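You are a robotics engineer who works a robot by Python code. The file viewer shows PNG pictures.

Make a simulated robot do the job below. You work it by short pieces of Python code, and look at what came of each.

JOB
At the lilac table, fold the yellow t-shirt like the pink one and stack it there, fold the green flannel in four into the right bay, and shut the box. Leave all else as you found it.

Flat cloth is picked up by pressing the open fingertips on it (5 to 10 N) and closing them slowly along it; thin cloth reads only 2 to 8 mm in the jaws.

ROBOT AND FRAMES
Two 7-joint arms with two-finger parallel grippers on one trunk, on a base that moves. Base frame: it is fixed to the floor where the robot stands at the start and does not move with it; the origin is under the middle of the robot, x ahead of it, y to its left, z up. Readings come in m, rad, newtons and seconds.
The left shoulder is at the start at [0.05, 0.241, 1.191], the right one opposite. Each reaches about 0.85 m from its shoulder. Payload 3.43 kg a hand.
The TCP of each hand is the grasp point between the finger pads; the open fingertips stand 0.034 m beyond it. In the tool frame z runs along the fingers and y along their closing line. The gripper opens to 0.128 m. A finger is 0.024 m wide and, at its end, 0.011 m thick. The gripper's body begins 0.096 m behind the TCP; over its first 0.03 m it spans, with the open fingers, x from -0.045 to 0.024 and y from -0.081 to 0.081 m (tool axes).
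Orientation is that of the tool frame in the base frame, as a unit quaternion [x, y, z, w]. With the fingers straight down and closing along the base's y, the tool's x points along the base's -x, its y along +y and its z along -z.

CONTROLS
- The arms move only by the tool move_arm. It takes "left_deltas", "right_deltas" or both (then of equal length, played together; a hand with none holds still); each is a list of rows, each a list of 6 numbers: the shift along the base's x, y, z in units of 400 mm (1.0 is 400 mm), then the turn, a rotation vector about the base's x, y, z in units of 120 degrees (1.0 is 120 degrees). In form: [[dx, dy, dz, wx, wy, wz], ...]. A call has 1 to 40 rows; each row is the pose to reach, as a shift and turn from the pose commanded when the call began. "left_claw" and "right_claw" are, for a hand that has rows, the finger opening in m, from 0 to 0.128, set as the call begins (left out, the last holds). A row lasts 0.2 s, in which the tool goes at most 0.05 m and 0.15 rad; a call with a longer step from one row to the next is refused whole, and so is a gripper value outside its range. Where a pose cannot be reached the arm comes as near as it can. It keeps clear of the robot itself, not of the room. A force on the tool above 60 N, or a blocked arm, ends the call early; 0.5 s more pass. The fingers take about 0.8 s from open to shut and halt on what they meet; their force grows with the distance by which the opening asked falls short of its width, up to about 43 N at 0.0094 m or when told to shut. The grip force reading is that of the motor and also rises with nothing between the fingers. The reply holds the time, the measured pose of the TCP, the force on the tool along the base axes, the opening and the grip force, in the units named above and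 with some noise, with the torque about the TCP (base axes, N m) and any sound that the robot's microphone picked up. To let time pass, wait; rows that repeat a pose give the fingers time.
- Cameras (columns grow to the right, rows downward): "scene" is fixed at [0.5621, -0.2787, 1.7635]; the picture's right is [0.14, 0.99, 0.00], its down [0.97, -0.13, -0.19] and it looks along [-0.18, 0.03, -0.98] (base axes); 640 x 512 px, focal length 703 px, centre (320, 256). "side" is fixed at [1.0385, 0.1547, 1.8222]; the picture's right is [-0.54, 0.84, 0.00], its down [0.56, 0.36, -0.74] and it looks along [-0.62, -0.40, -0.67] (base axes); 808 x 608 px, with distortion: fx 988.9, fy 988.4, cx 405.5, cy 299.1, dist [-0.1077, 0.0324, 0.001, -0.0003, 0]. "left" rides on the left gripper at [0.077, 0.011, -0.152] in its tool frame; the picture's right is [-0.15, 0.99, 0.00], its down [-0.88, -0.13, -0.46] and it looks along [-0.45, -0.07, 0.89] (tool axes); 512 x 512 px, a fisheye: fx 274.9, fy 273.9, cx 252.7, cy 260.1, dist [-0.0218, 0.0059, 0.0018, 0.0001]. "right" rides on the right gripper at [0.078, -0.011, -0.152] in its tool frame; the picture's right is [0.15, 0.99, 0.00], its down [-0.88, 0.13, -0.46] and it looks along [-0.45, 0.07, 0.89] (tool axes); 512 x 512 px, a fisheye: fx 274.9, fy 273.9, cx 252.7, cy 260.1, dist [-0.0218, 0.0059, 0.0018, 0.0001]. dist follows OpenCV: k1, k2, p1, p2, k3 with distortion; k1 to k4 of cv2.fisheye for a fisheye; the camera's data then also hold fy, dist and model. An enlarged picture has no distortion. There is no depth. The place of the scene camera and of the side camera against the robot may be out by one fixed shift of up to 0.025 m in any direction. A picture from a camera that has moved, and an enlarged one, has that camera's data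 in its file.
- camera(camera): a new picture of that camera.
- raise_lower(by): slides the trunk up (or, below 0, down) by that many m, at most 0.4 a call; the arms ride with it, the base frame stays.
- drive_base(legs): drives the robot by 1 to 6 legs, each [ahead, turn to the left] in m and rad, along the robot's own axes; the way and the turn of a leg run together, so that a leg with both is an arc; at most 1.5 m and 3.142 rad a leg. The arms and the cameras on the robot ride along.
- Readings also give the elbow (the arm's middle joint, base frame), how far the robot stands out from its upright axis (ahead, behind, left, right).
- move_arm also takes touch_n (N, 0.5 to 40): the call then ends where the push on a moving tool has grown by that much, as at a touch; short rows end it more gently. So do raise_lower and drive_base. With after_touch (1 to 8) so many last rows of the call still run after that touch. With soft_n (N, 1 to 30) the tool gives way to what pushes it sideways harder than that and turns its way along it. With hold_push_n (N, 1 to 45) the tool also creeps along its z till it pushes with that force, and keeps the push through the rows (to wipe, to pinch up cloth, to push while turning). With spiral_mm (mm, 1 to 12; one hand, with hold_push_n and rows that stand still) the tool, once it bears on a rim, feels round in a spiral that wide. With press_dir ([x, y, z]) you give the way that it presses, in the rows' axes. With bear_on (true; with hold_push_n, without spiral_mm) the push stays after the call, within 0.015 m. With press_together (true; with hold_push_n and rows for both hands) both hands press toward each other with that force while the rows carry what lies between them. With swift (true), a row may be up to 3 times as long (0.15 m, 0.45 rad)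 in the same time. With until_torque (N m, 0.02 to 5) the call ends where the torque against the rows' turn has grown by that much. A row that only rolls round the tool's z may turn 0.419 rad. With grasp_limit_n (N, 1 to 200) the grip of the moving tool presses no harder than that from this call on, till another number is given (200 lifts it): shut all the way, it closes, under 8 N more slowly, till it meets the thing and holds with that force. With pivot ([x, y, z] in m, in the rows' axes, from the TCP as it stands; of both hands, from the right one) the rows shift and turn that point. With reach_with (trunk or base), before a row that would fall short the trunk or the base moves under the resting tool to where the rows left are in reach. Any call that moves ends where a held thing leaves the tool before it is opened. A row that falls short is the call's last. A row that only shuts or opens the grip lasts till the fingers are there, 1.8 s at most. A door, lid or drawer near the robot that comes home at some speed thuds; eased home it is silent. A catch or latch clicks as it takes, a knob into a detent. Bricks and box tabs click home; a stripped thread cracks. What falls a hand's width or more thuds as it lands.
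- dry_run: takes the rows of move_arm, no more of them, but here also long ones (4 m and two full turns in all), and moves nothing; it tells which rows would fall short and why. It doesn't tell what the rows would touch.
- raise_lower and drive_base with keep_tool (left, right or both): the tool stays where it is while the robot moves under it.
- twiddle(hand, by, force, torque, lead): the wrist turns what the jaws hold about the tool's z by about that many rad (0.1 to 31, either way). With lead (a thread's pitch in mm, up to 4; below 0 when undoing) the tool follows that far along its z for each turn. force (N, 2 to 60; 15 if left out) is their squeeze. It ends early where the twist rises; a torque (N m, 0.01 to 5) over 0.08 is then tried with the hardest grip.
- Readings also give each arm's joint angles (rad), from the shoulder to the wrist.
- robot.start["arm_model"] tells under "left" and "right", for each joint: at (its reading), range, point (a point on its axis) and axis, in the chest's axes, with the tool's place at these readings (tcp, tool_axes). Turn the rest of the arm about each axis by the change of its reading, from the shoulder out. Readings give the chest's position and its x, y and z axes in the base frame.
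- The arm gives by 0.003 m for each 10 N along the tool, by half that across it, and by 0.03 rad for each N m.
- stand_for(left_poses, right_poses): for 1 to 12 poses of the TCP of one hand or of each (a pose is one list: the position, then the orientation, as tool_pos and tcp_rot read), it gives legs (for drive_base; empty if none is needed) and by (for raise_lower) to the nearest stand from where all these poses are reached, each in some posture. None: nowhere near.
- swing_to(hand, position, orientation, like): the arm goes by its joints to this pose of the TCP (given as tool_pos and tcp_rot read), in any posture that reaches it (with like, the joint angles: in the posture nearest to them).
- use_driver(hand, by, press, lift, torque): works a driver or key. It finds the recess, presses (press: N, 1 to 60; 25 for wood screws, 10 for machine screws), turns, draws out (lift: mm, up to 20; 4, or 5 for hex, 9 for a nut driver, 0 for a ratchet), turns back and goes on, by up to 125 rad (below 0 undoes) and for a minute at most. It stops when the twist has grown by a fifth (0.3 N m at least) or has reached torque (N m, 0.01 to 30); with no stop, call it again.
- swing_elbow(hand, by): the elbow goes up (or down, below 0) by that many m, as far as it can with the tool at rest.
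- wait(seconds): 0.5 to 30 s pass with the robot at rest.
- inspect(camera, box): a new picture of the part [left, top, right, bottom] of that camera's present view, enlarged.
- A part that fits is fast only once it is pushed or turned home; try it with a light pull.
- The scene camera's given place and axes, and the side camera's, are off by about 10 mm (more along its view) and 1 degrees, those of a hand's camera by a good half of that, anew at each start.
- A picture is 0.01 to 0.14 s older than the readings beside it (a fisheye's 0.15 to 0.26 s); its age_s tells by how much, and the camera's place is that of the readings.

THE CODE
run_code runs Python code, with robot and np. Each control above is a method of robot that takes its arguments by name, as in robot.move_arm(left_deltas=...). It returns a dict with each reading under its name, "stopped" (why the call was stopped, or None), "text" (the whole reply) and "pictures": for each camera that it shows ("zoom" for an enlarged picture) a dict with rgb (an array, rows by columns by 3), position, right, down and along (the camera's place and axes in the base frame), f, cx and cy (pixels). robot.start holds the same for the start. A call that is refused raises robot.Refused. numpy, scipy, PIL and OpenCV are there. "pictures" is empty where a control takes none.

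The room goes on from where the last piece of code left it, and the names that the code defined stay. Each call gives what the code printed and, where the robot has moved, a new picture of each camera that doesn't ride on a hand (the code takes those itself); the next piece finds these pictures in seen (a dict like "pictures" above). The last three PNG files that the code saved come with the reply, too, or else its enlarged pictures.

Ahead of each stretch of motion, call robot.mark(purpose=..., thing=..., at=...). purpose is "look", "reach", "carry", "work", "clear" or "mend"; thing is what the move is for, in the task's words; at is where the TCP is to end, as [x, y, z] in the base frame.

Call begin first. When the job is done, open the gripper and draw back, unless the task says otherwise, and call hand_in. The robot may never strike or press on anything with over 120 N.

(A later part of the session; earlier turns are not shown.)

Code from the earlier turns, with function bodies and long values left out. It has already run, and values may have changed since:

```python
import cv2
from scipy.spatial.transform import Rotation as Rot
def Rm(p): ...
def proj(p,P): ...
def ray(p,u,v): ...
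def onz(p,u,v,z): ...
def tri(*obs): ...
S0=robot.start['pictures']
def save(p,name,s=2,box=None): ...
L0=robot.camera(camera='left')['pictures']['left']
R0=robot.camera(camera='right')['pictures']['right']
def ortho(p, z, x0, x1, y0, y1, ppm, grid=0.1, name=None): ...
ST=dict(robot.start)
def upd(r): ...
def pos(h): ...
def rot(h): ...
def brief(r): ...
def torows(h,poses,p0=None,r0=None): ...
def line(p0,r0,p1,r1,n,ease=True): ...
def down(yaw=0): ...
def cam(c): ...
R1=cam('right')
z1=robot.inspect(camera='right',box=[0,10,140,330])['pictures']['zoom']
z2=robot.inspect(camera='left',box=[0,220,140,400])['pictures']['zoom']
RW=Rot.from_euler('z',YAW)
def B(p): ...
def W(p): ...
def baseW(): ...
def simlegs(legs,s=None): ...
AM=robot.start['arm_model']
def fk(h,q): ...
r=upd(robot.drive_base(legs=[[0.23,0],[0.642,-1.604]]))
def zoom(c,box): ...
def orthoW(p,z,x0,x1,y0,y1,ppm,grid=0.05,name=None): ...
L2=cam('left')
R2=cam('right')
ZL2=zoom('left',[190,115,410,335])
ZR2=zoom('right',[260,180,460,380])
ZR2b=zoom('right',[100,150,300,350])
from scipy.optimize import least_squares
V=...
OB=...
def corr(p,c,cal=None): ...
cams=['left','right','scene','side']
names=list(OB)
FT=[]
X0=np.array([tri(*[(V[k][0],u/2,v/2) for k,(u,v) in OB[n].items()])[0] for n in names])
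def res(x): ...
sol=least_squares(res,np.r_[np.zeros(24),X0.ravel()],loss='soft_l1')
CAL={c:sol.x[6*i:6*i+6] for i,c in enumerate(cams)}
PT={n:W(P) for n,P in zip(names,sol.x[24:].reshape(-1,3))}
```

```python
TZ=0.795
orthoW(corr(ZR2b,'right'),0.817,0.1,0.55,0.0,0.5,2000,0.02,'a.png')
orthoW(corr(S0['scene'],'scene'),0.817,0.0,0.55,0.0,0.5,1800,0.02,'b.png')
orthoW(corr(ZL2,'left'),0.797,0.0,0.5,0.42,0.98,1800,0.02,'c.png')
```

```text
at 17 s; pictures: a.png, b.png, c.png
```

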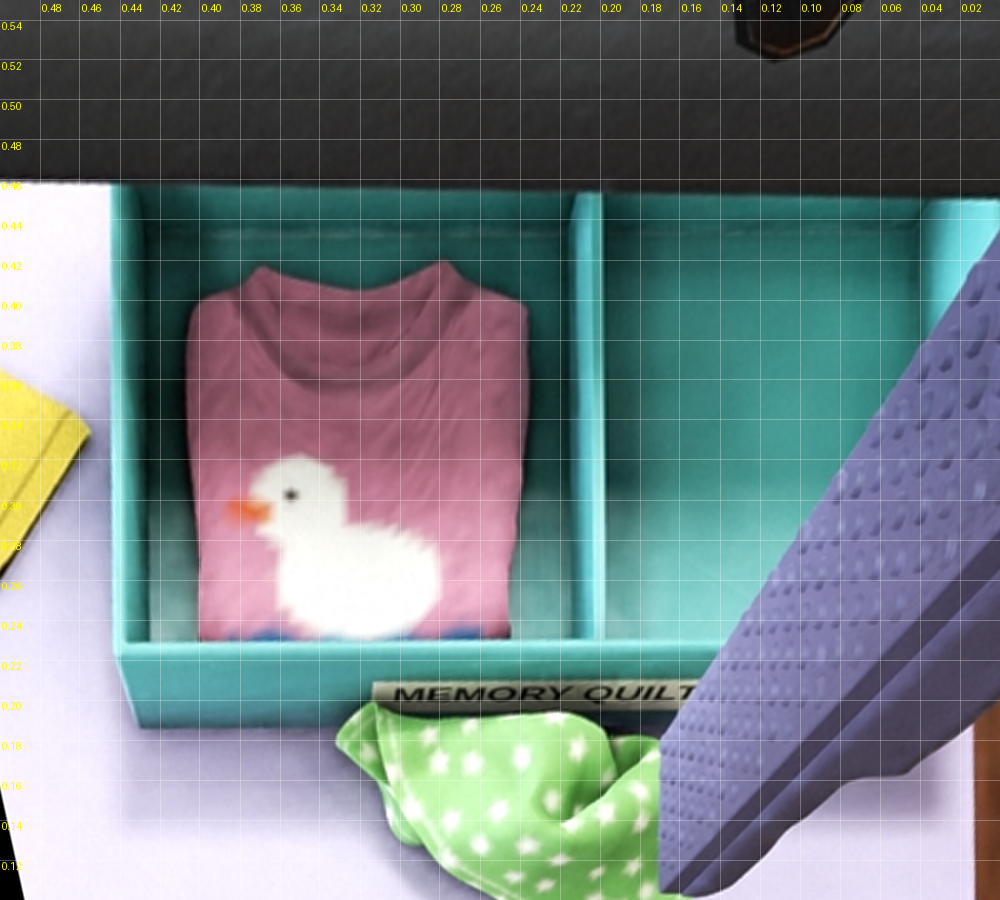

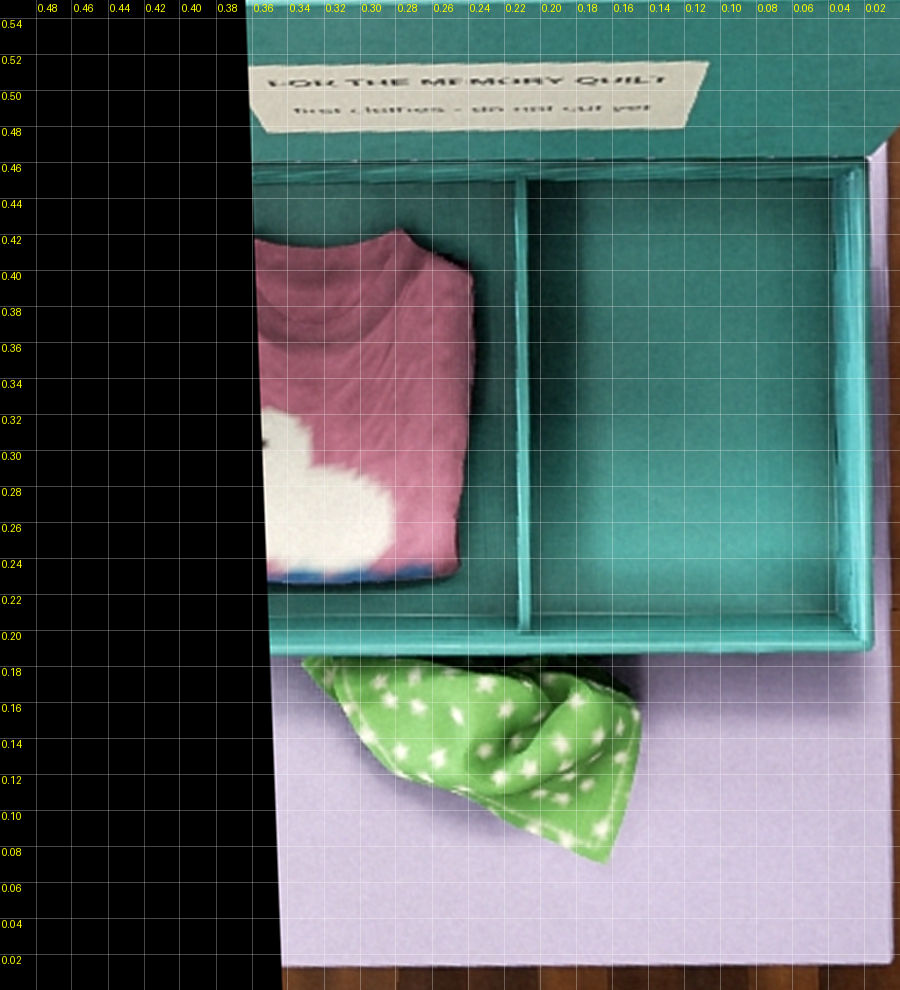

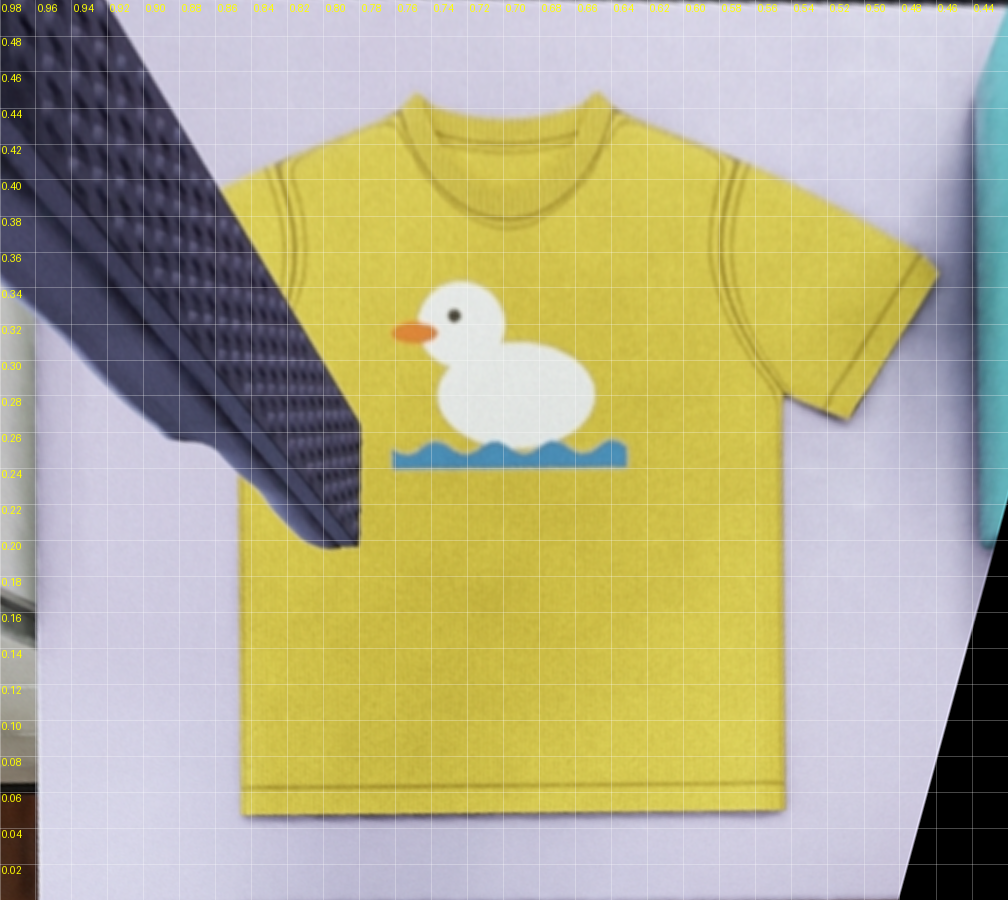

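```python
def ori(yaw=0,fwd=0,side=0):
    # table frame: yaw deg (0: camera toward the robot), fingers leaning forward (+X) / to the left (+Y)
    return RW*Rot.from_euler('x',side,degrees=True)*Rot.from_euler('y',-fwd,degrees=True)*Rot.from_euler('z',yaw,degrees=True)*Rot.from_quat([0,1,0,0])
def tip(p,R): return (B(p)-R.apply([0,0,0.034]),R)     # pose from fingertip place in the table frame
def tipW(h): return W(pos(h)+rot(h).apply([0,0,0.034]))
def chest(stand=None,z=None):
    if stand is None: return np.array(ST['chest position'],float),np.array(ST['chest axes'],float).T
    p=B([stand[0],stand[1],z or 1.19]);return p,(RW*Rot.from_euler('z',stand[2],degrees=True)).as_matrix()
def ik(h,pose,q0,stand=None,z=None,it=60):
    cp,cR=chest(stand,z);P=cR.T@(pose[0]-cp);Rt=cR.T@pose[1].as_matrix();q=np.array(q0,float);rg=np.array(AM[h]['range']);mid=rg.mean(1);hw=(rg[:,1]-rg[:,0])/2
    for i in range(it):
        p,R,pts,ax=fk(h,q);e=np.r_[P-p,0.3*Rot.from_matrix(Rt@R.T).as_rotvec()]
        J=np.r_[np.cross(ax,p-pts).T,0.3*ax.T];Ji=J.T@np.linalg.inv(J@J.T+1e-4*np.eye(6))
        g=-((q-mid)/hw)**7*0.08
        dq=Ji@e+(np.eye(7)-Ji@J)@g;dq*=min(1,0.3/np.abs(dq).max());q=np.clip(q+dq,rg[:,0]+0.02,rg[:,1]-0.02)
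    p,R,pts,ax=fk(h,q);return q,np.linalg.norm(P-p)+0.3*np.linalg.norm(Rot.from_matrix(Rt@R.T).as_rotvec()),W(cp+cR@pts[3])
def chain(h,poses,stand=None,z=None,q=None,labels=None):
    q=np.array(ST[h+'_joint angles']) if q is None else q
    for i,p in enumerate(poses):
        q,e,el=ik(h,p,q,stand,z);print(h[0],labels[i] if labels else i,np.round(q,2),'err %.3f'%e,'elbow',np.round(el,2))
    return q
YC=0.697
for stand in [(-0.2,0.67,-1)]:
  for h,s,yw in(('left',1,-90),('right',-1,-90)):
    ps=[tip([0.1,YC+s*0.2,1.1],ori(yw/2)),tip([0.075,YC+s*0.13,TZ],ori(yw)),tip([0.05,YC+s*0.125,TZ+0.41],ori(yw)),tip([0.25,YC+s*0.125,TZ+0.2],ori(yw)),tip([0.44,YC+s*0.125,TZ+0.01],ori(yw,10))]
    if h=='left': ps+=[tip([0.42,YC-0.135,TZ],ori(0,35)),tip([0.42,YC-0.02,TZ],ori(0,35)),tip([0.18,YC+0.19,TZ],ori(0)),tip([0.18,YC-0.03,TZ],ori(0)),tip([0.42,YC+0.06,TZ],ori(-90,0,-15))]
    else: ps+=[tip([0.18,YC-0.19,TZ],ori(0)),tip([0.18,YC+0.03,TZ],ori(0)),tip([0.42,YC+0.135,TZ],ori(0,35)),tip([0.42,YC+0.02,TZ],ori(0,35)),tip([0.42,YC-0.06,TZ],ori(-90,0,15))]
    chain(h,ps,stand)
```

```text
l 0 [ 2.28  1.05 -1.66  2.23  2.18 -1.77  0.45] err 0.000 elbow [-0.01  1.17  1.3 ]
l 1 [ 1.35  0.82 -1.88  2.37  1.12 -1.36  0.07] err 0.000 elbow [0.08 1.12 1.14]
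l 2 [ 2.42  0.74 -1.44  2.03  2.48 -1.86 -0.08] err 0.000 elbow [0.01 1.1  1.37]
l 3 [ 1.9   0.67 -1.75  1.79  1.83 -1.54 -0.46] err 0.000 elbow [0.1  1.08 1.27]
l 4 [ 1.41  0.33 -1.69  0.97  1.43 -1.21 -0.87] err 0.000 elbow [0.15 0.99 1.14]
l 5 [ 1.19 -0.2  -1.6   0.91  0.64 -1.19  1.34] err 0.000 elbow [0.13 0.82 1.08]
l 6 [ 1.16  0.19 -1.56  1.34  0.59 -1.23  1.34] err 0.000 elbow [0.14 0.94 1.07]
l 7 [ 1.15  0.95 -1.51  2.05  1.23 -1.44  1.14] err 0.000 elbow [0.04 1.15 1.11]
l 8 [ 1.28  0.25 -1.65  1.73  1.27 -1.47  1.52] err 0.000 elbow [0.15 0.96 1.1 ]
l 9 [ 1.3   0.21 -1.47  0.69  1.61 -1.28 -1.13] err 0.000 elbow [0.15 0.95 1.11]
r 0 [-0.48  2.41  1.04  2.17 -0.79  1.42 -1.21] err 0.000 elbow [-0.04  0.23  1.4 ]
r 1 [-1.13  2.55  0.83  2.32 -1.84  0.91  0.37] err 0.192 elbow [0.09 0.26 1.29]
r 2 [-0.49  2.55  1.42  1.94 -0.56  1.65 -0.22] err 0.028 elbow [-0.03  0.27  1.43]
r 3 [-1.1   2.55  1.21  1.71 -1.17  1.38 -0.43] err 0.100 elbow [0.08 0.27 1.3 ]
r 4 [-1.13  2.55  0.84  1.24 -1.25  0.84 -0.66] err 0.406 elbow [0.09 0.26 1.29]
r 5 [-1.13  2.55  0.72  2.01 -1.56  0.83 -1.77] err 0.107 elbow [0.09 0.26 1.29]
r 6 [-1.13  2.55  1.03  1.89 -1.54  0.94 -1.38] err 0.440 elbow [0.09 0.26 1.29]
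r 7 [-1.13  2.55  1.01  1.74 -2.27  1.17 -0.84] err 0.756 elbow [0.09 0.26 1.29]
r 8 [-1.13  2.55  0.92  1.72 -2.3   1.01 -1.02] err 0.571 elbow [0.09 0.26 1.29]
r 9 [-1.13  2.55  0.82  1.15 -0.75  0.79 -1.04] err 0.450 elbow [0.09 0.26 1.29]
at 17 s; pictures: none, as the robot has not moved
```

```python
stand=(-0.2,0.67,-1)
rng=np.random.default_rng(0);rg=np.array(AM['right']['range']);sols=[]
for i in range(40):
    q,e,el=ik('right',tip([0.25,YC-0.125,TZ+0.1],ori(0)),rng.uniform(rg[:,0],rg[:,1])*0.8,stand,it=120)
    if e<0.002: sols.append((q,el))
for q,el in sorted(sols,key=lambda a:(a[0][5]>0,a[0][0])): print(np.round(q,2),np.round(el,2))
```

```text
[ 1.5   0.48 -1.57  1.71  1.51 -1.55  1.22] [0.13 0.3  1.17]
[ 1.53  0.48 -1.6   1.71  1.53 -1.53  1.22] [0.13 0.3  1.18]
[ 1.54  0.48 -1.61  1.71  1.53 -1.52  1.22] [0.13 0.3  1.18]
[ 1.54  0.48 -1.61  1.71  1.54 -1.52  1.22] [0.13 0.3  1.18]
[ 1.54  0.48 -1.61  1.71  1.54 -1.52  1.22] [0.13 0.3  1.18]
[ 1.55  0.48 -1.63  1.71  1.55 -1.51  1.22] [0.13 0.3  1.18]
[ 1.56  0.48 -1.63  1.71  1.55 -1.5   1.22] [0.13 0.3  1.19]
[ 1.68  0.46 -1.79  1.71  1.65 -1.39  1.21] [0.13 0.3  1.22]
[ 1.7   0.46 -1.81  1.71  1.66 -1.38  1.21] [0.13 0.3  1.22]
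[ 1.61  0.47 -1.7   1.71 -1.55  1.46 -1.92] [0.13 0.3  1.2 ]
[ 1.63  0.47 -1.73  1.71 -1.53  1.43 -1.92] [0.13 0.3  1.21]
[ 1.75  0.45 -1.87  1.71 -1.44  1.33 -1.93] [0.13 0.31 1.23]
at 17 s; pictures: none, as the robot has not moved
```

```python
def path(keys,step=0.035,rstep=0.11,nmin=1):
    # keys: list of key tuples (one pose per hand); returns equal-length pose lists per hand
    nh=len(keys[0]);out=[[] for _ in range(nh)]
    for a,b in zip(keys[:-1],keys[1:]):
        n=nmin
        for i in range(nh):
            n=max(n,int(np.ceil(np.linalg.norm(b[i][0]-a[i][0])/step)),int(np.ceil((b[i][1]*a[i][1].inv()).magnitude()/rstep)))
        for i in range(nh): out[i]+=line(a[i][0],a[i][1],b[i][0],b[i][1],n,ease=False)
    return out
def now(h): return (pos(h),rot(h))
for so in (0.2,0.23):
    dx=so-0.2907
    for x0 in (0.03,):
        h='left';s=1;yw=-90
        ks=[tip([0.1+dx,YC+s*0.16,1.05],ori(yw/2)),tip([0.075+dx,YC+s*0.13,TZ+0.05],ori(yw)),tip([0.075+dx,YC+s*0.13,TZ],ori(yw)),tip([0.075+dx,YC+s*0.13,TZ+0.2],ori(yw)),tip([x0+dx,YC+s*0.125,TZ+0.41],ori(yw)),tip([0.25+dx,YC+s*0.125,TZ+0.2],ori(yw)),tip([0.45+dx,YC+s*0.125,TZ+0.01],ori(yw,10))]
        d=robot.dry_run(left_deltas=torows('left',ks));print(so,x0,d['text'])
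```

```text
0.2 0.03 every row is in reach
0.23 0.03 every row is in reach
at 17 s; pictures: scene, side
```

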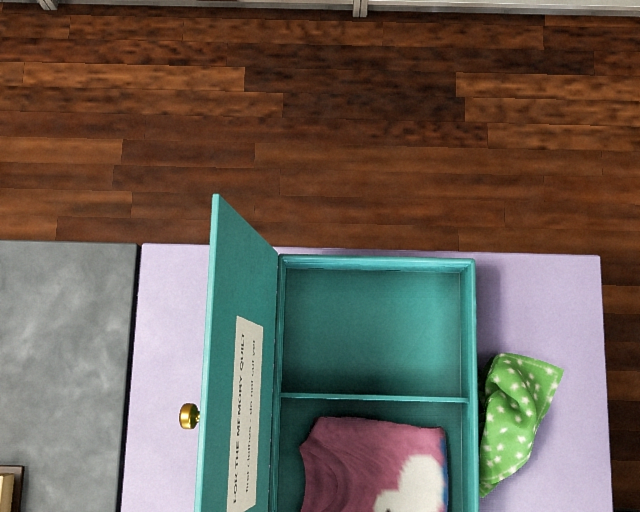

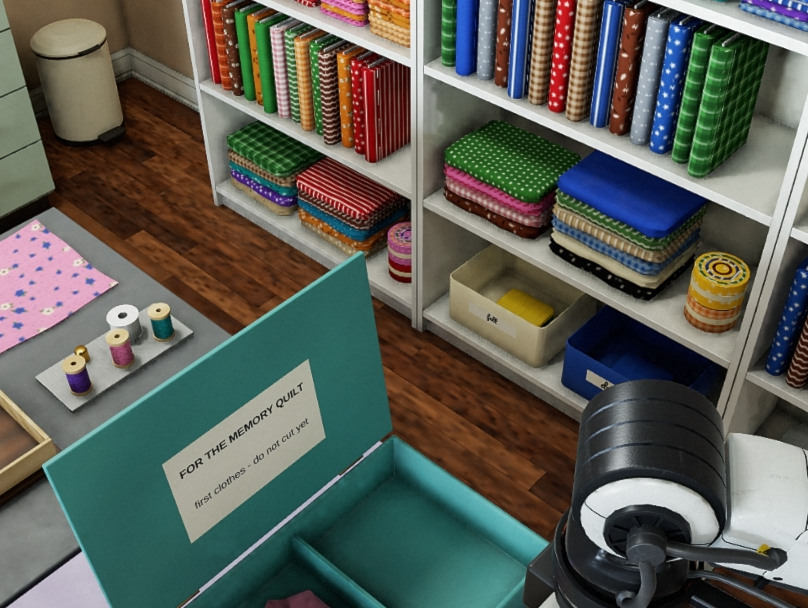

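```python
def mark(p,thing,w): robot.mark(purpose=p,thing=thing,at=[float(a) for a in B(w)])
def mv(L=None,R=None,lc=None,rc=None,quiet=False,**kw):
    a=dict(kw)
    if L is not None: a['left_deltas']=torows('left',L)
    if R is not None: a['right_deltas']=torows('right',R)
    if lc is not None: a['left_claw']=lc
    if rc is not None: a['right_claw']=rc
    r=upd(robot.move_arm(**a))
    if not quiet: rep(r)
    return r
def rep(r):
    print('t',r['t'],'stopped',r['stopped'],'base',np.round(baseW(),3),'chest z',r['chest position'][2])
    for h in('left','right'): print('  ',h,'tip',np.round(tipW(h),4),'F',np.round(RW.inv().apply(ST[h+'_force']),1),'w',ST[h+'_width'],'g',ST[h+'_grasp_force'],'q',np.round(ST[h+'_joint angles'],2))
    for k,v in r.items():
        if k not in robot.start: print('   *',k,v)
mark('reach','hem of the yellow t-shirt',[0.075,YC+0.13,TZ+0.16])
r=upd(robot.drive_base(legs=[[0.092,0.019]]));rep(r)
tl=tip([0.075,YC+0.132,TZ+0.14],ori(-90));tr=tip([0.075,YC-0.132,TZ+0.14],ori(90))
mv(L=path([(now('left'),),(tl,)],0.04,0.13)[0],lc=0.04)
qn,e,el=ik('right',tr,ST['left_joint angles']);print(qn,e,el)
mark('reach','hem of the yellow t-shirt',[0.075,YC-0.132,TZ+0.174])
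r=upd(robot.swing_to(hand='right',position=[float(a) for a in tr[0]],orientation=[float(a) for a in tr[1].as_quat()],like=[float(a) for a in qn]));rep(r)
L3=cam('left');R3=cam('right');save(L3,'a.png');save(R3,'b.png')
```

```text
t 18.9 stopped None base [-0.203  0.669  0.305] chest z 1.1904
   left tip [0.1695 0.6133 1.1726] F [ 2.  -0.3  0.9] w 0.1279 g 0.0 q [ 2.27  0.02 -1.61  1.33  2.26 -1.7   1.35]
   right tip [0.0824 0.3611 1.236 ] F [-0.2 -0.8  0.7] w 0.1279 g 0.1 q [ 0.16  2.36  0.48  1.86 -0.59  1.81 -2.58]
t 22.0 stopped None base [-0.203  0.669  0.305] chest z 1.1905
   left tip [0.0756 0.8287 0.9347] F [1.1 0.9 2.1] w 0.0394 g 0.0 q [ 1.79  0.84 -1.73  2.47  1.67 -1.45  0.04]
   right tip [0.0831 0.3612 1.2359] F [ 0.1 -0.3 -0.1] w 0.1279 g 0.0 q [ 0.16  2.36  0.48  1.86 -0.59  1.81 -2.58]
   * left joints allow a turn about the tool's z of [2.967, -2.967]
[ 1.8024  0.6028 -1.7261  2.3891  1.6856 -1.4171  0.1955] 2.3220037509520532e-05 [0.1132 0.2702 1.2487]
t 27.7 stopped None base [-0.203  0.669  0.305] chest z 1.1902
   left tip [0.0757 0.8289 0.935 ] F [0.9 0.1 1.1] w 0.0394 g 0.1 q [ 1.8   0.84 -1.73  2.47  1.67 -1.45  0.04]
   right tip [0.0749 0.5648 0.9354] F [-0.6  0.7  0.1] w 0.1279 g 0.1 q [ 1.76  0.61 -1.68  2.39  1.68 -1.46  0.2 ]
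at 28 s; pictures: scene, side, a.png, b.png
```

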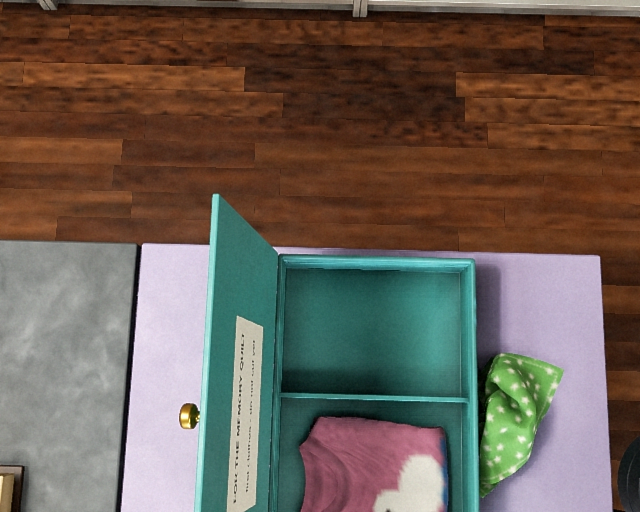

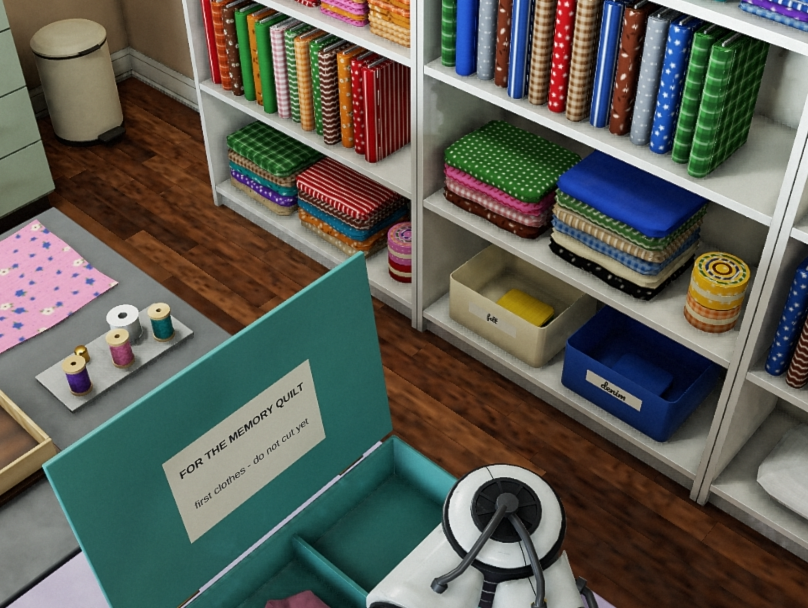

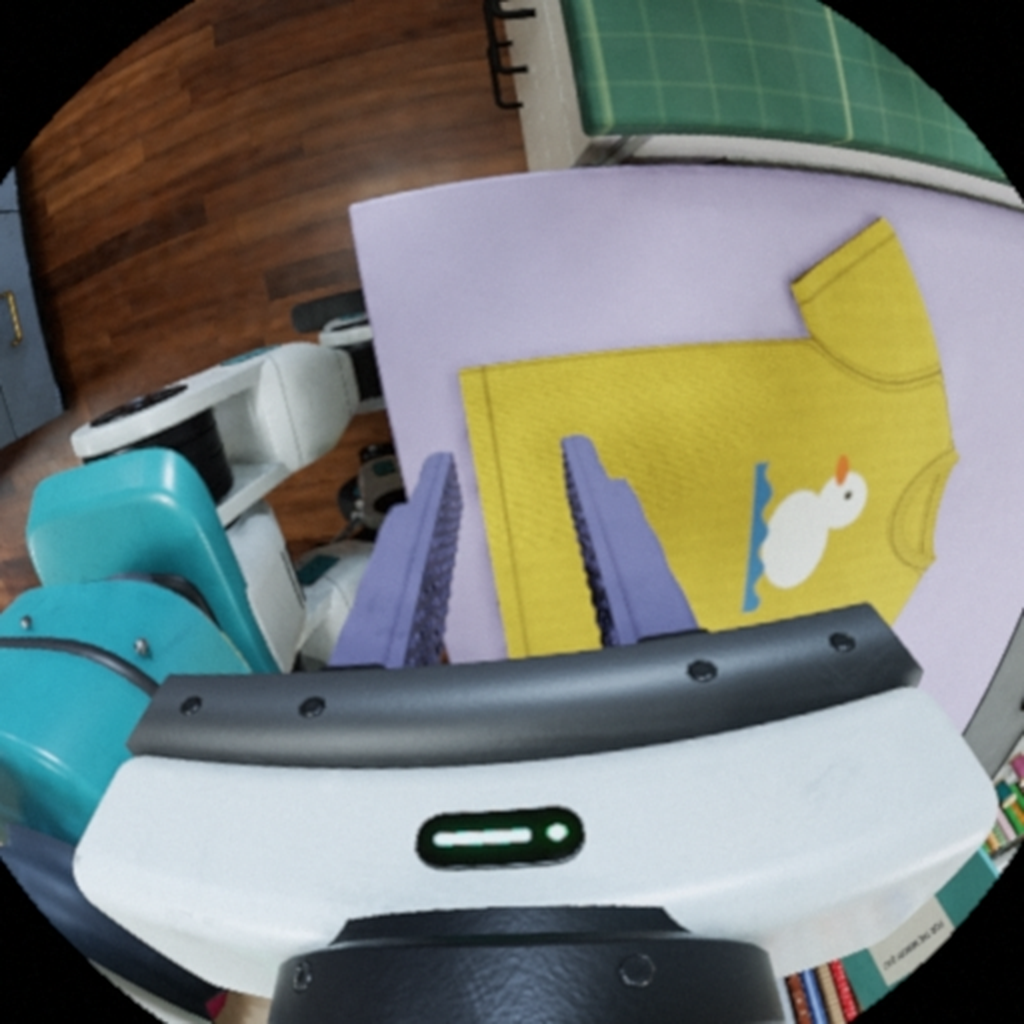

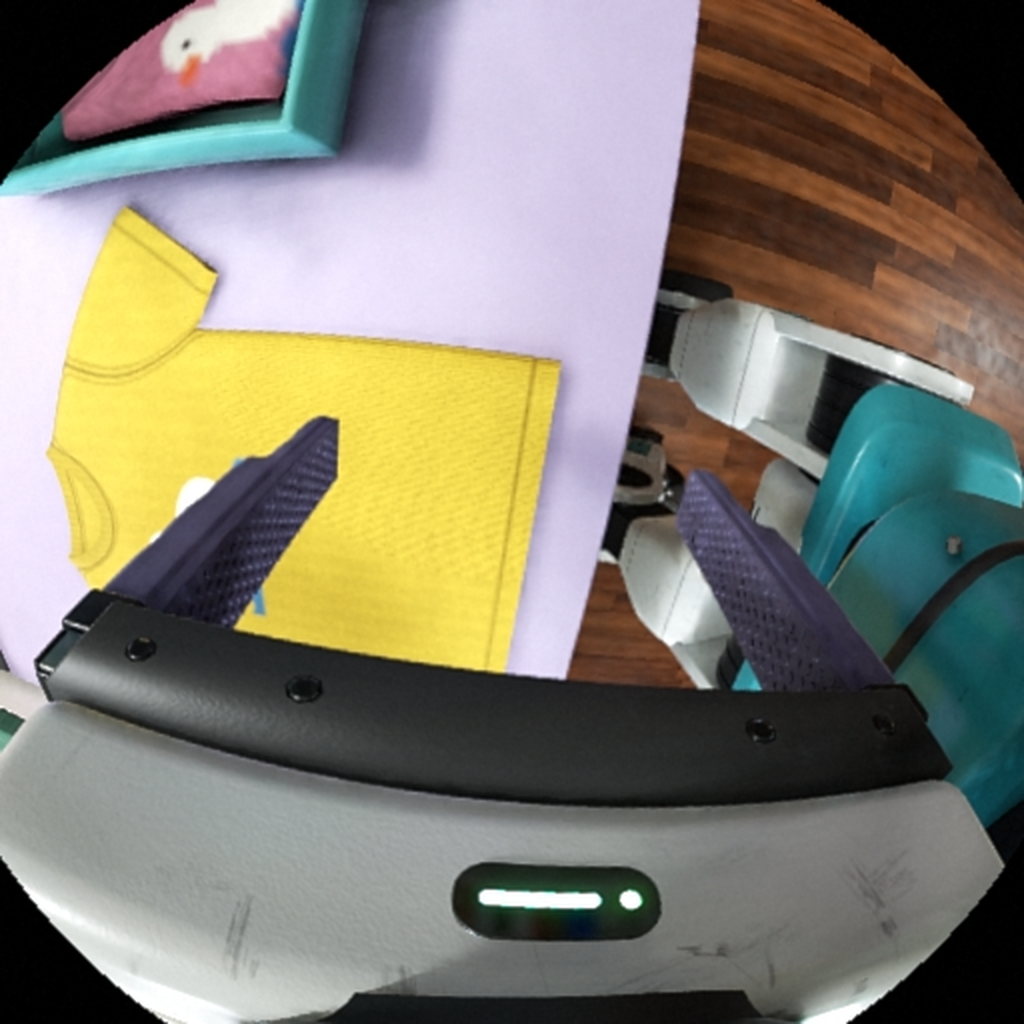

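```python
V['L3']=(L3,'left');V['R3']=(R3,'right')
for n,uv in dict(hemL=(461,370),tFL=(351,204),colL=(959,458),colR=(937,561),eye=(849,496)).items(): OB[n]['L3']=uv
for n,uv in dict(hemR=(560,361),armR=(197,330),slR=(218,273),tipR=(127,207),colR=(47,452),colL=(70,556),bFLb=(338,154),peye=(186,45)).items(): OB[n]['R3']=uv
sol=least_squares(res,sol.x,loss='soft_l1')
CAL={c:sol.x[6*i:6*i+6] for i,c in enumerate(cams)};print(CAL,np.sqrt(np.mean(sol.fun**2)),np.abs(sol.fun).max())
PT={n:W(P) for n,P in zip(names,sol.x[24:].reshape(-1,3))}
for n in PT: print(n,PT[n])
def look(c,box=None):
    p=cam(c) if box is None else zoom(c,box)
    q=corr(p,c);return q
def at(p,u,v,z=None,s=2): return W(onz(p,u/s,v/s,TZ+0.003 if z is None else z))
l3=corr(L3,'left');print([at(l3,*uv) for uv in [(792,285),(885,217),(809,339),(461,370)]])
print('neighbour',tri((l3,588/2,135/2),(corr(L2,'left'),845/2,378/2)), W(tri((l3,588/2,135/2),(corr(L2,'left'),845/2,378/2))[0]))
```

```text
{'left': array([-0.003 ,  0.0072, -0.0098, -0.0041,  0.0019, -0.0053]), 'right': array([ 0.0133, -0.0116, -0.    , -0.0017,  0.005 ,  0.007 ]), 'scene': array([ 0.0188, -0.0056,  0.0027,  0.007 ,  0.0057, -0.0169]), 'side': array([-0.0026, -0.0049, -0.003 , -0.002 , -0.0039, -0.012 ])} 0.6070708697783059 2.674376678019172
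hemR [0.0502 0.5451 0.7981]
hemL [0.0478 0.8444 0.7988]
armR [0.2793 0.545  0.7992]
slR [0.2671 0.5096 0.7993]
tipR [0.3484 0.459  0.7992]
colR [0.4468 0.6466 0.7995]
colL [0.4468 0.7481 0.7986]
eye [0.323  0.7265 0.8003]
tFL [-0.0023  0.9583  0.7954]
tFR [0.0057 0.0002 0.7956]
tBR [0.6598 0.0056 0.7955]
bFLt [0.1962 0.4341 0.8705]
bFLb [0.1964 0.4337 0.7963]
bFRt [0.1996 0.0264 0.8698]
bBRt [0.4588 0.0279 0.858 ]
peye [0.3022 0.3548 0.819 ]
fl [0.063  0.163  0.7957]
lid [0.4967 0.0311 1.1419]
[array([0.2646, 0.8831, 0.798 ]), array([0.3463, 0.9354, 0.798 ]), array([0.2775, 0.8467, 0.798 ]), array([0.0476, 0.8442, 0.798 ])]
neighbour (array([ 1.3522, -0.1508,  0.8557]), [0.0045, 0.0045]) [0.1349 0.9669 0.8557]
at 28 s; pictures: none, as the robot has not moved
```

```python
YC=0.695
mark('reach','hem of the yellow t-shirt',[0.075,YC+0.131,TZ+0.034])
tl=tip([0.074,YC+0.131,TZ+0.008],ori(-90));tr=tip([0.076,YC-0.131,TZ+0.008],ori(90))
mv(line(*now('left'),*tl,5),line(*now('right'),*tr,5),lc=0.04,rc=0.04)
Z6=[[0.]*6]
r=upd(robot.move_arm(left_deltas=Z6*4,right_deltas=Z6*4,hold_push_n=7));rep(r)
r=upd(robot.move_arm(left_deltas=Z6*6,right_deltas=Z6*6,hold_push_n=7,left_claw=0,right_claw=0,grasp_limit_n=7));rep(r)
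save(zoom('left',[180,170,330,320]),'a.png',2);save(zoom('right',[180,170,330,320]),'b.png',2)
```

```text
t 29.1 stopped None base [-0.203  0.669  0.305] chest z 1.1904
   left tip [0.0736 0.8262 0.8029] F [0.5 1.7 1. ] w 0.0394 g 0.0 q [ 1.5   0.76 -2.    2.37  1.18 -1.28  0.1 ]
   right tip [0.0761 0.5643 0.8032] F [-0.2  0.4  3. ] w 0.0402 g 0.1 q [ 1.49  0.56 -1.97  2.3   1.22 -1.29  0.23]
   * left joints allow a turn about the tool's z of [3.316, -3.316]
   * right joints allow a turn about the tool's z of [3.142, -3.491]
t 30.2 stopped None base [-0.203  0.669  0.305] chest z 1.1903
   left tip [0.0736 0.826  0.8021] F [1.  2.  7.4] w 0.0394 g 0.0 q [ 1.5   0.76 -2.    2.37  1.18 -1.28  0.1 ]
   right tip [0.0763 0.5643 0.8027] F [ 0.  -0.2  5.8] w 0.0402 g 0.0 q [ 1.49  0.56 -1.97  2.3   1.22 -1.29  0.23]
   * left_mean force [1.71, -1.32, 5.33]
   * right_mean force [-0.35, -0.02, 6.46]
   * left joints allow a turn about the tool's z of [3.316, -3.316]
   * right joints allow a turn about the tool's z of [3.142, -3.491]
t 34.6 stopped None base [-0.203  0.669  0.305] chest z 1.1903
   left tip [0.074  0.8256 0.802 ] F [-0.6  2.4 10. ] w 0.0059 g 5.7 q [ 1.49  0.76 -2.    2.37  1.18 -1.29  0.1 ]
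   right tip [0.0758 0.5645 0.8025] F [ 0.9 -0.6  7.4] w 0.0066 g 4.6 q [ 1.49  0.57 -1.97  2.3   1.22 -1.29  0.23]
   * left_mean force [0.73, 0.35, 6.52]
   * right_mean force [-0.19, -0.21, 7.04]
   * left joints allow a turn about the tool's z of [3.316, -3.316]
   * right joints allow a turn about the tool's z of [3.142, -3.491]
at 35 s; pictures: scene, side, a.png, b.png
```

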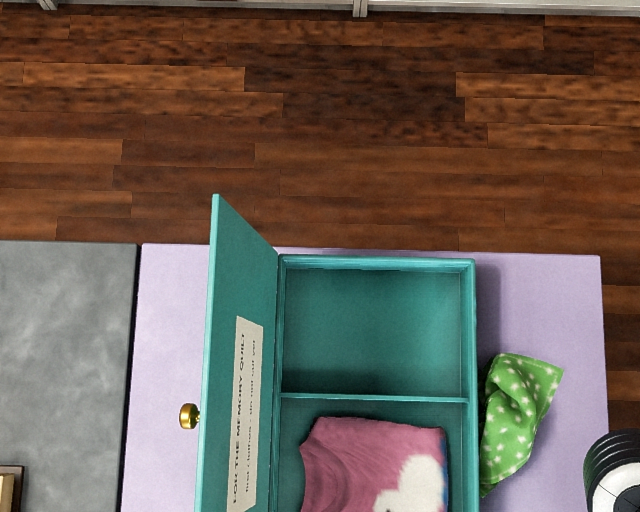

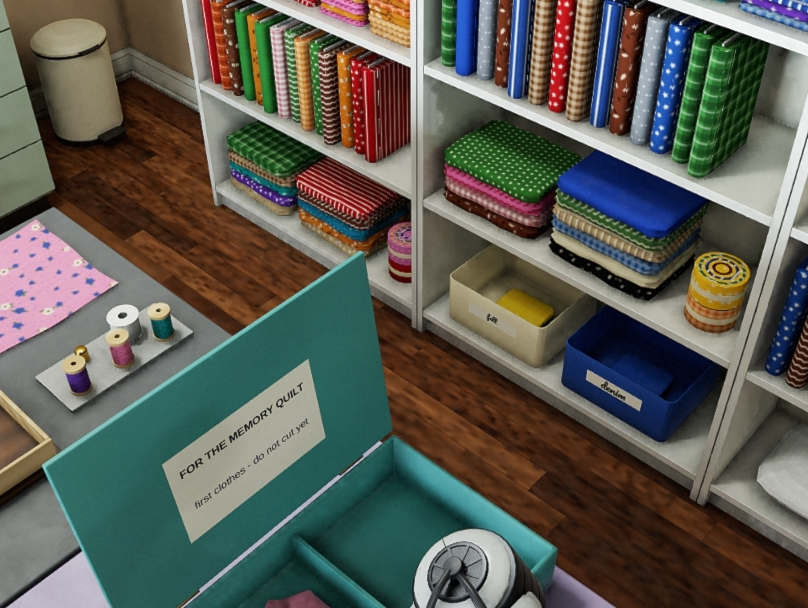

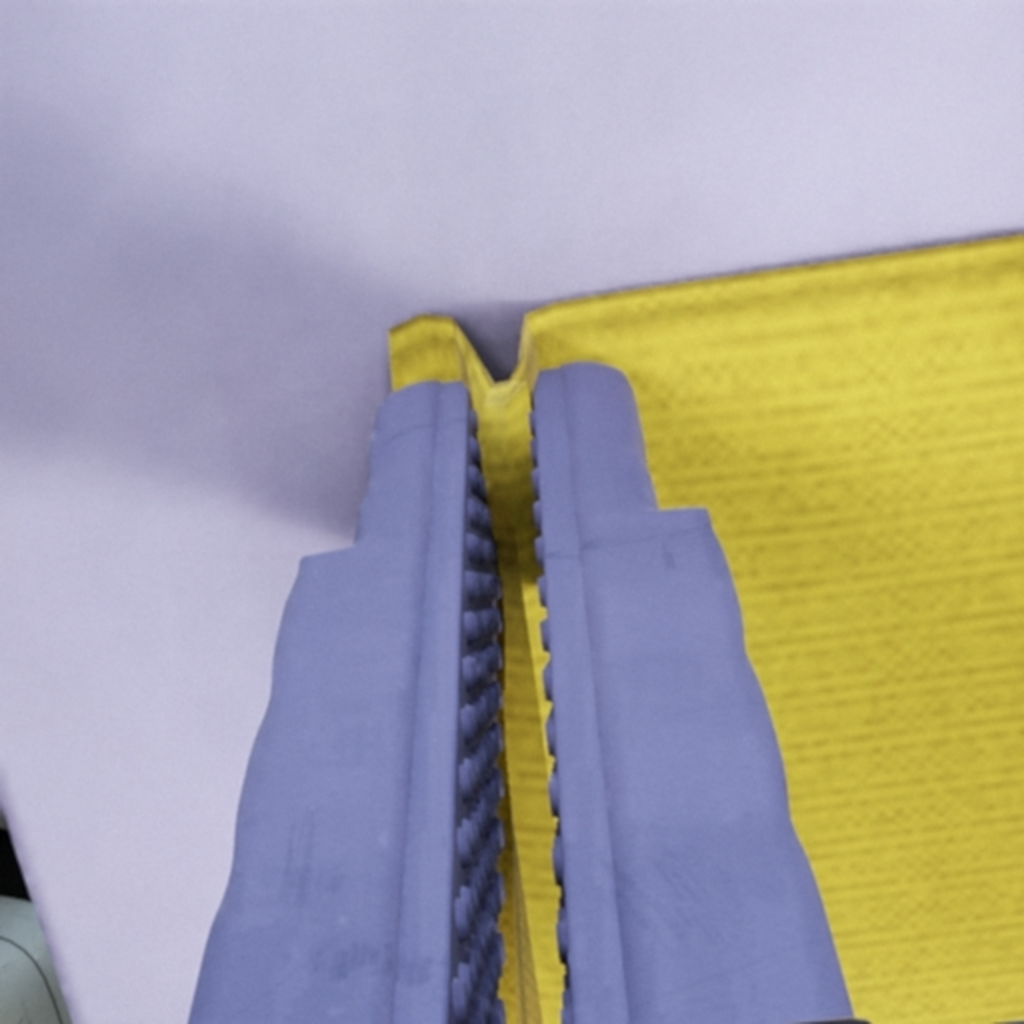

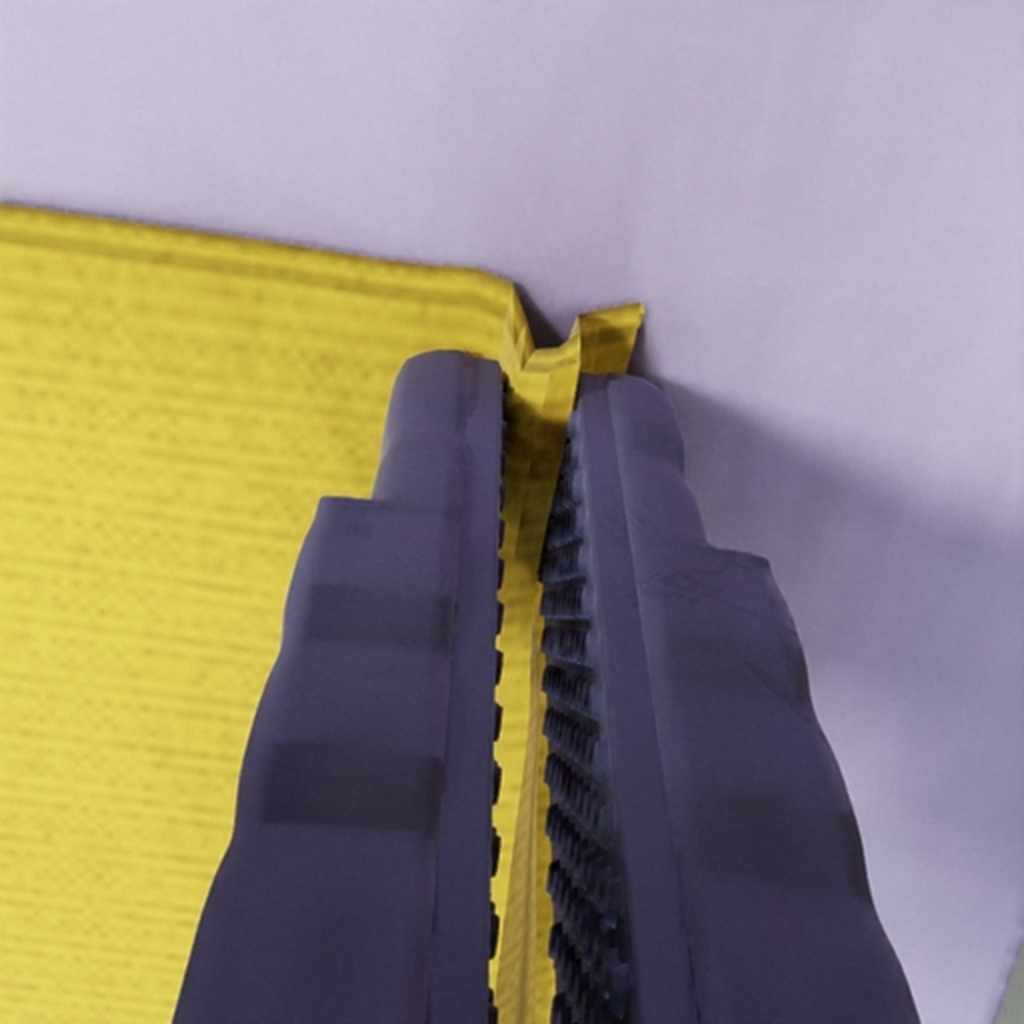

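```python
Z0=0.802
mark('work','yellow t-shirt: turn it face down',[0.04,YC+0.131,Z0+0.41])
def pair(X,hh,d,yc=None,fwd=0,side=0,yaw=90):
    yc=YC if yc is None else yc
    return (tip([X,yc+d,Z0+hh],ori(-yaw,fwd,-side)),tip([X,yc-d,Z0+hh],ori(yaw,fwd,side)))
ks=[(now('left'),now('right')),pair(0.075,0.004,0.131),pair(0.077,0.015,0.131),pair(0.082,0.04,0.131),pair(0.10,0.16,0.131),pair(0.085,0.28,0.131),pair(0.06,0.345,0.131),pair(0.05,0.365,0.131),pair(0.045,0.372,0.131)]
Lp,Rp=path(ks,0.03)
print(robot.dry_run(left_deltas=torows('left',Lp),right_deltas=torows('right',Rp))['text'])
r=mv(Lp,Rp,lc=0,rc=0,grasp_limit_n=25)
save(look('left'),'a.png');save(look('right'),'b.png')
```

```text
every row is in reach
t 38.6 stopped None base [-0.203  0.669  0.305] chest z 1.1896
   left tip [0.0447 0.8263 1.1714] F [1.4 1.5 0. ] w 0.0035 g 26.4 q [ 2.28  0.76 -1.34  2.14  2.42 -1.83 -0.01]
   right tip [0.0452 0.5636 1.1725] F [ 0.4 -0.1 -1.1] w 0.0035 g 27.4 q [ 2.21  0.58 -1.27  2.07  2.38 -1.82  0.12]
   * left joints allow a turn about the tool's z of [3.142, -3.316]
   * right joints allow a turn about the tool's z of [1.745, -3.316]
at 41 s; pictures: scene, side, a.png, b.png
```

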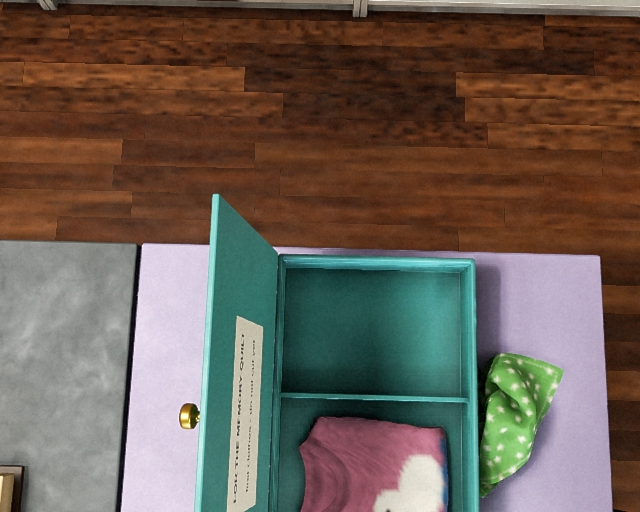

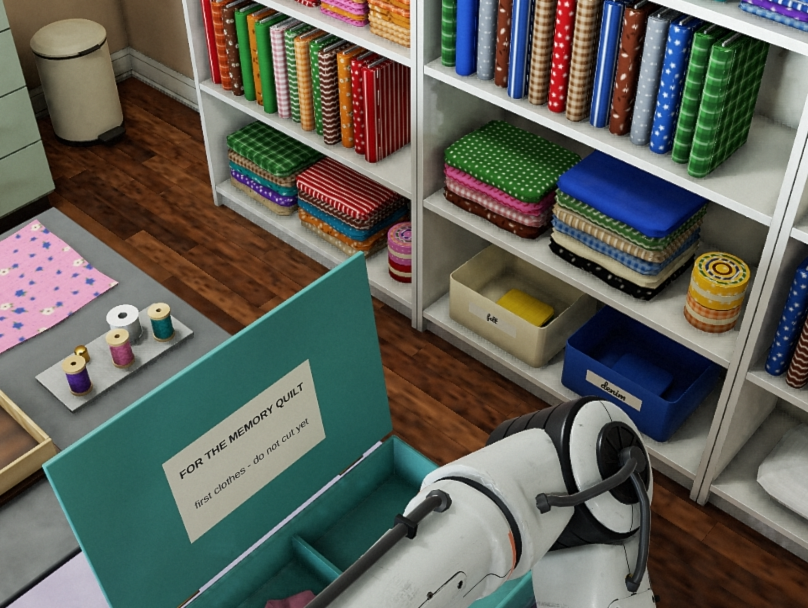

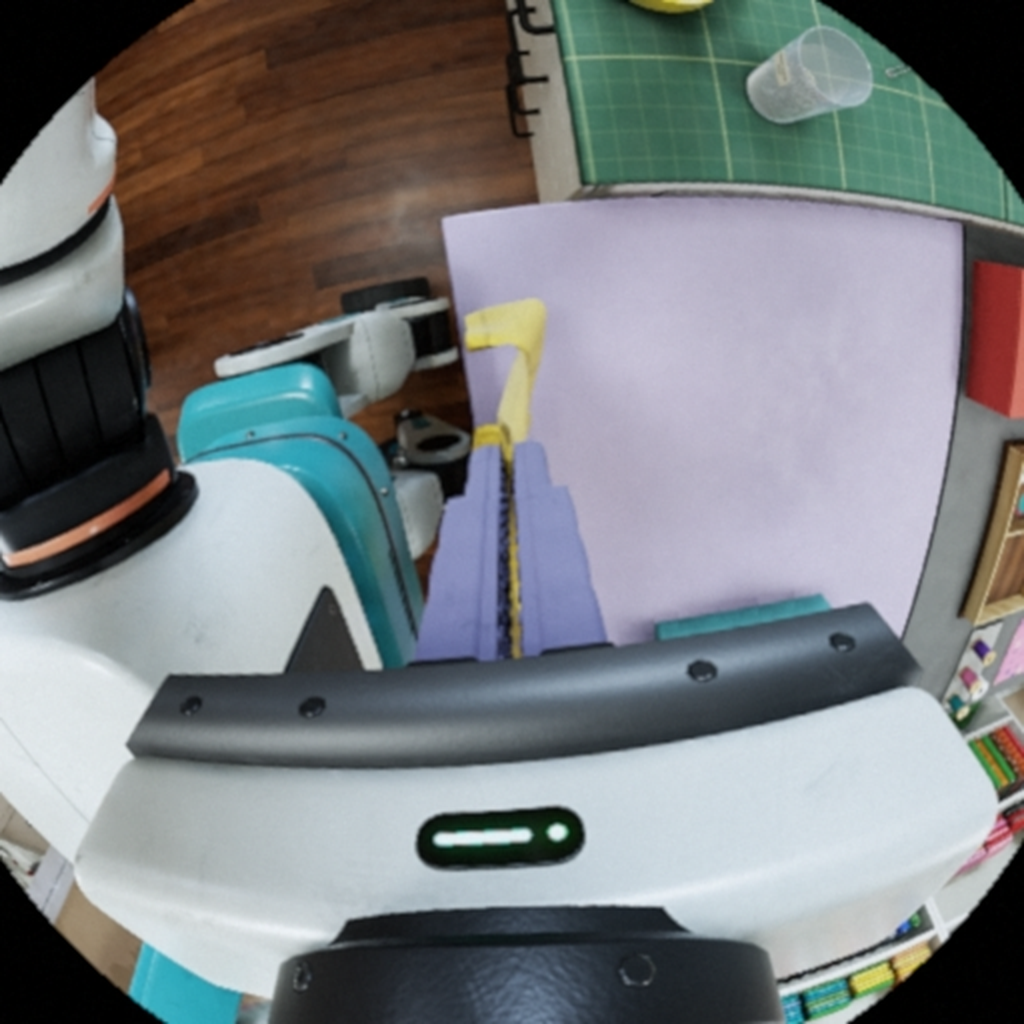

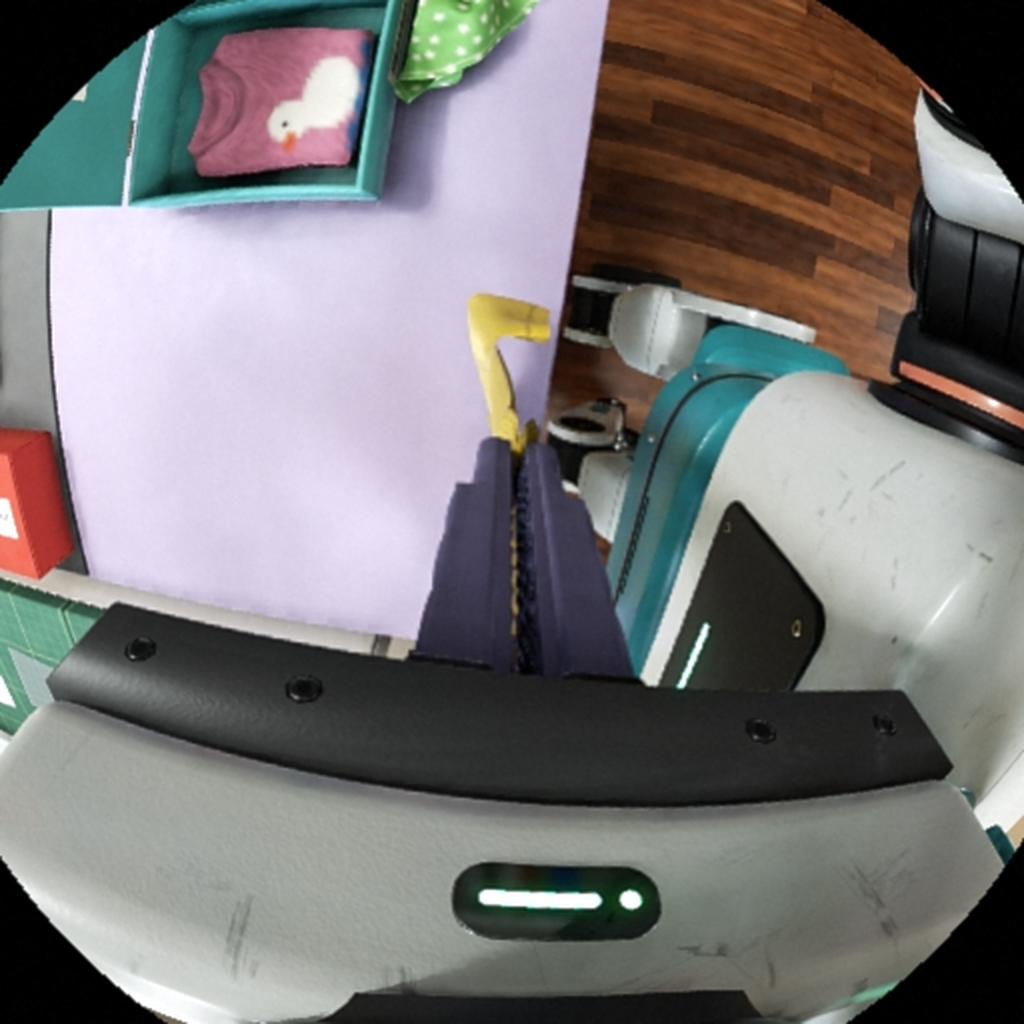

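```python
a=look('left',[205,135,305,235]);b=look('right',[205,135,305,235]);save(a,'a.png');save(b,'b.png')
c=look('right',[60,0,220,120]);save(c,'c.png');ZP=c
```

```text
at 42 s; pictures: a.png, b.png, c.png
```

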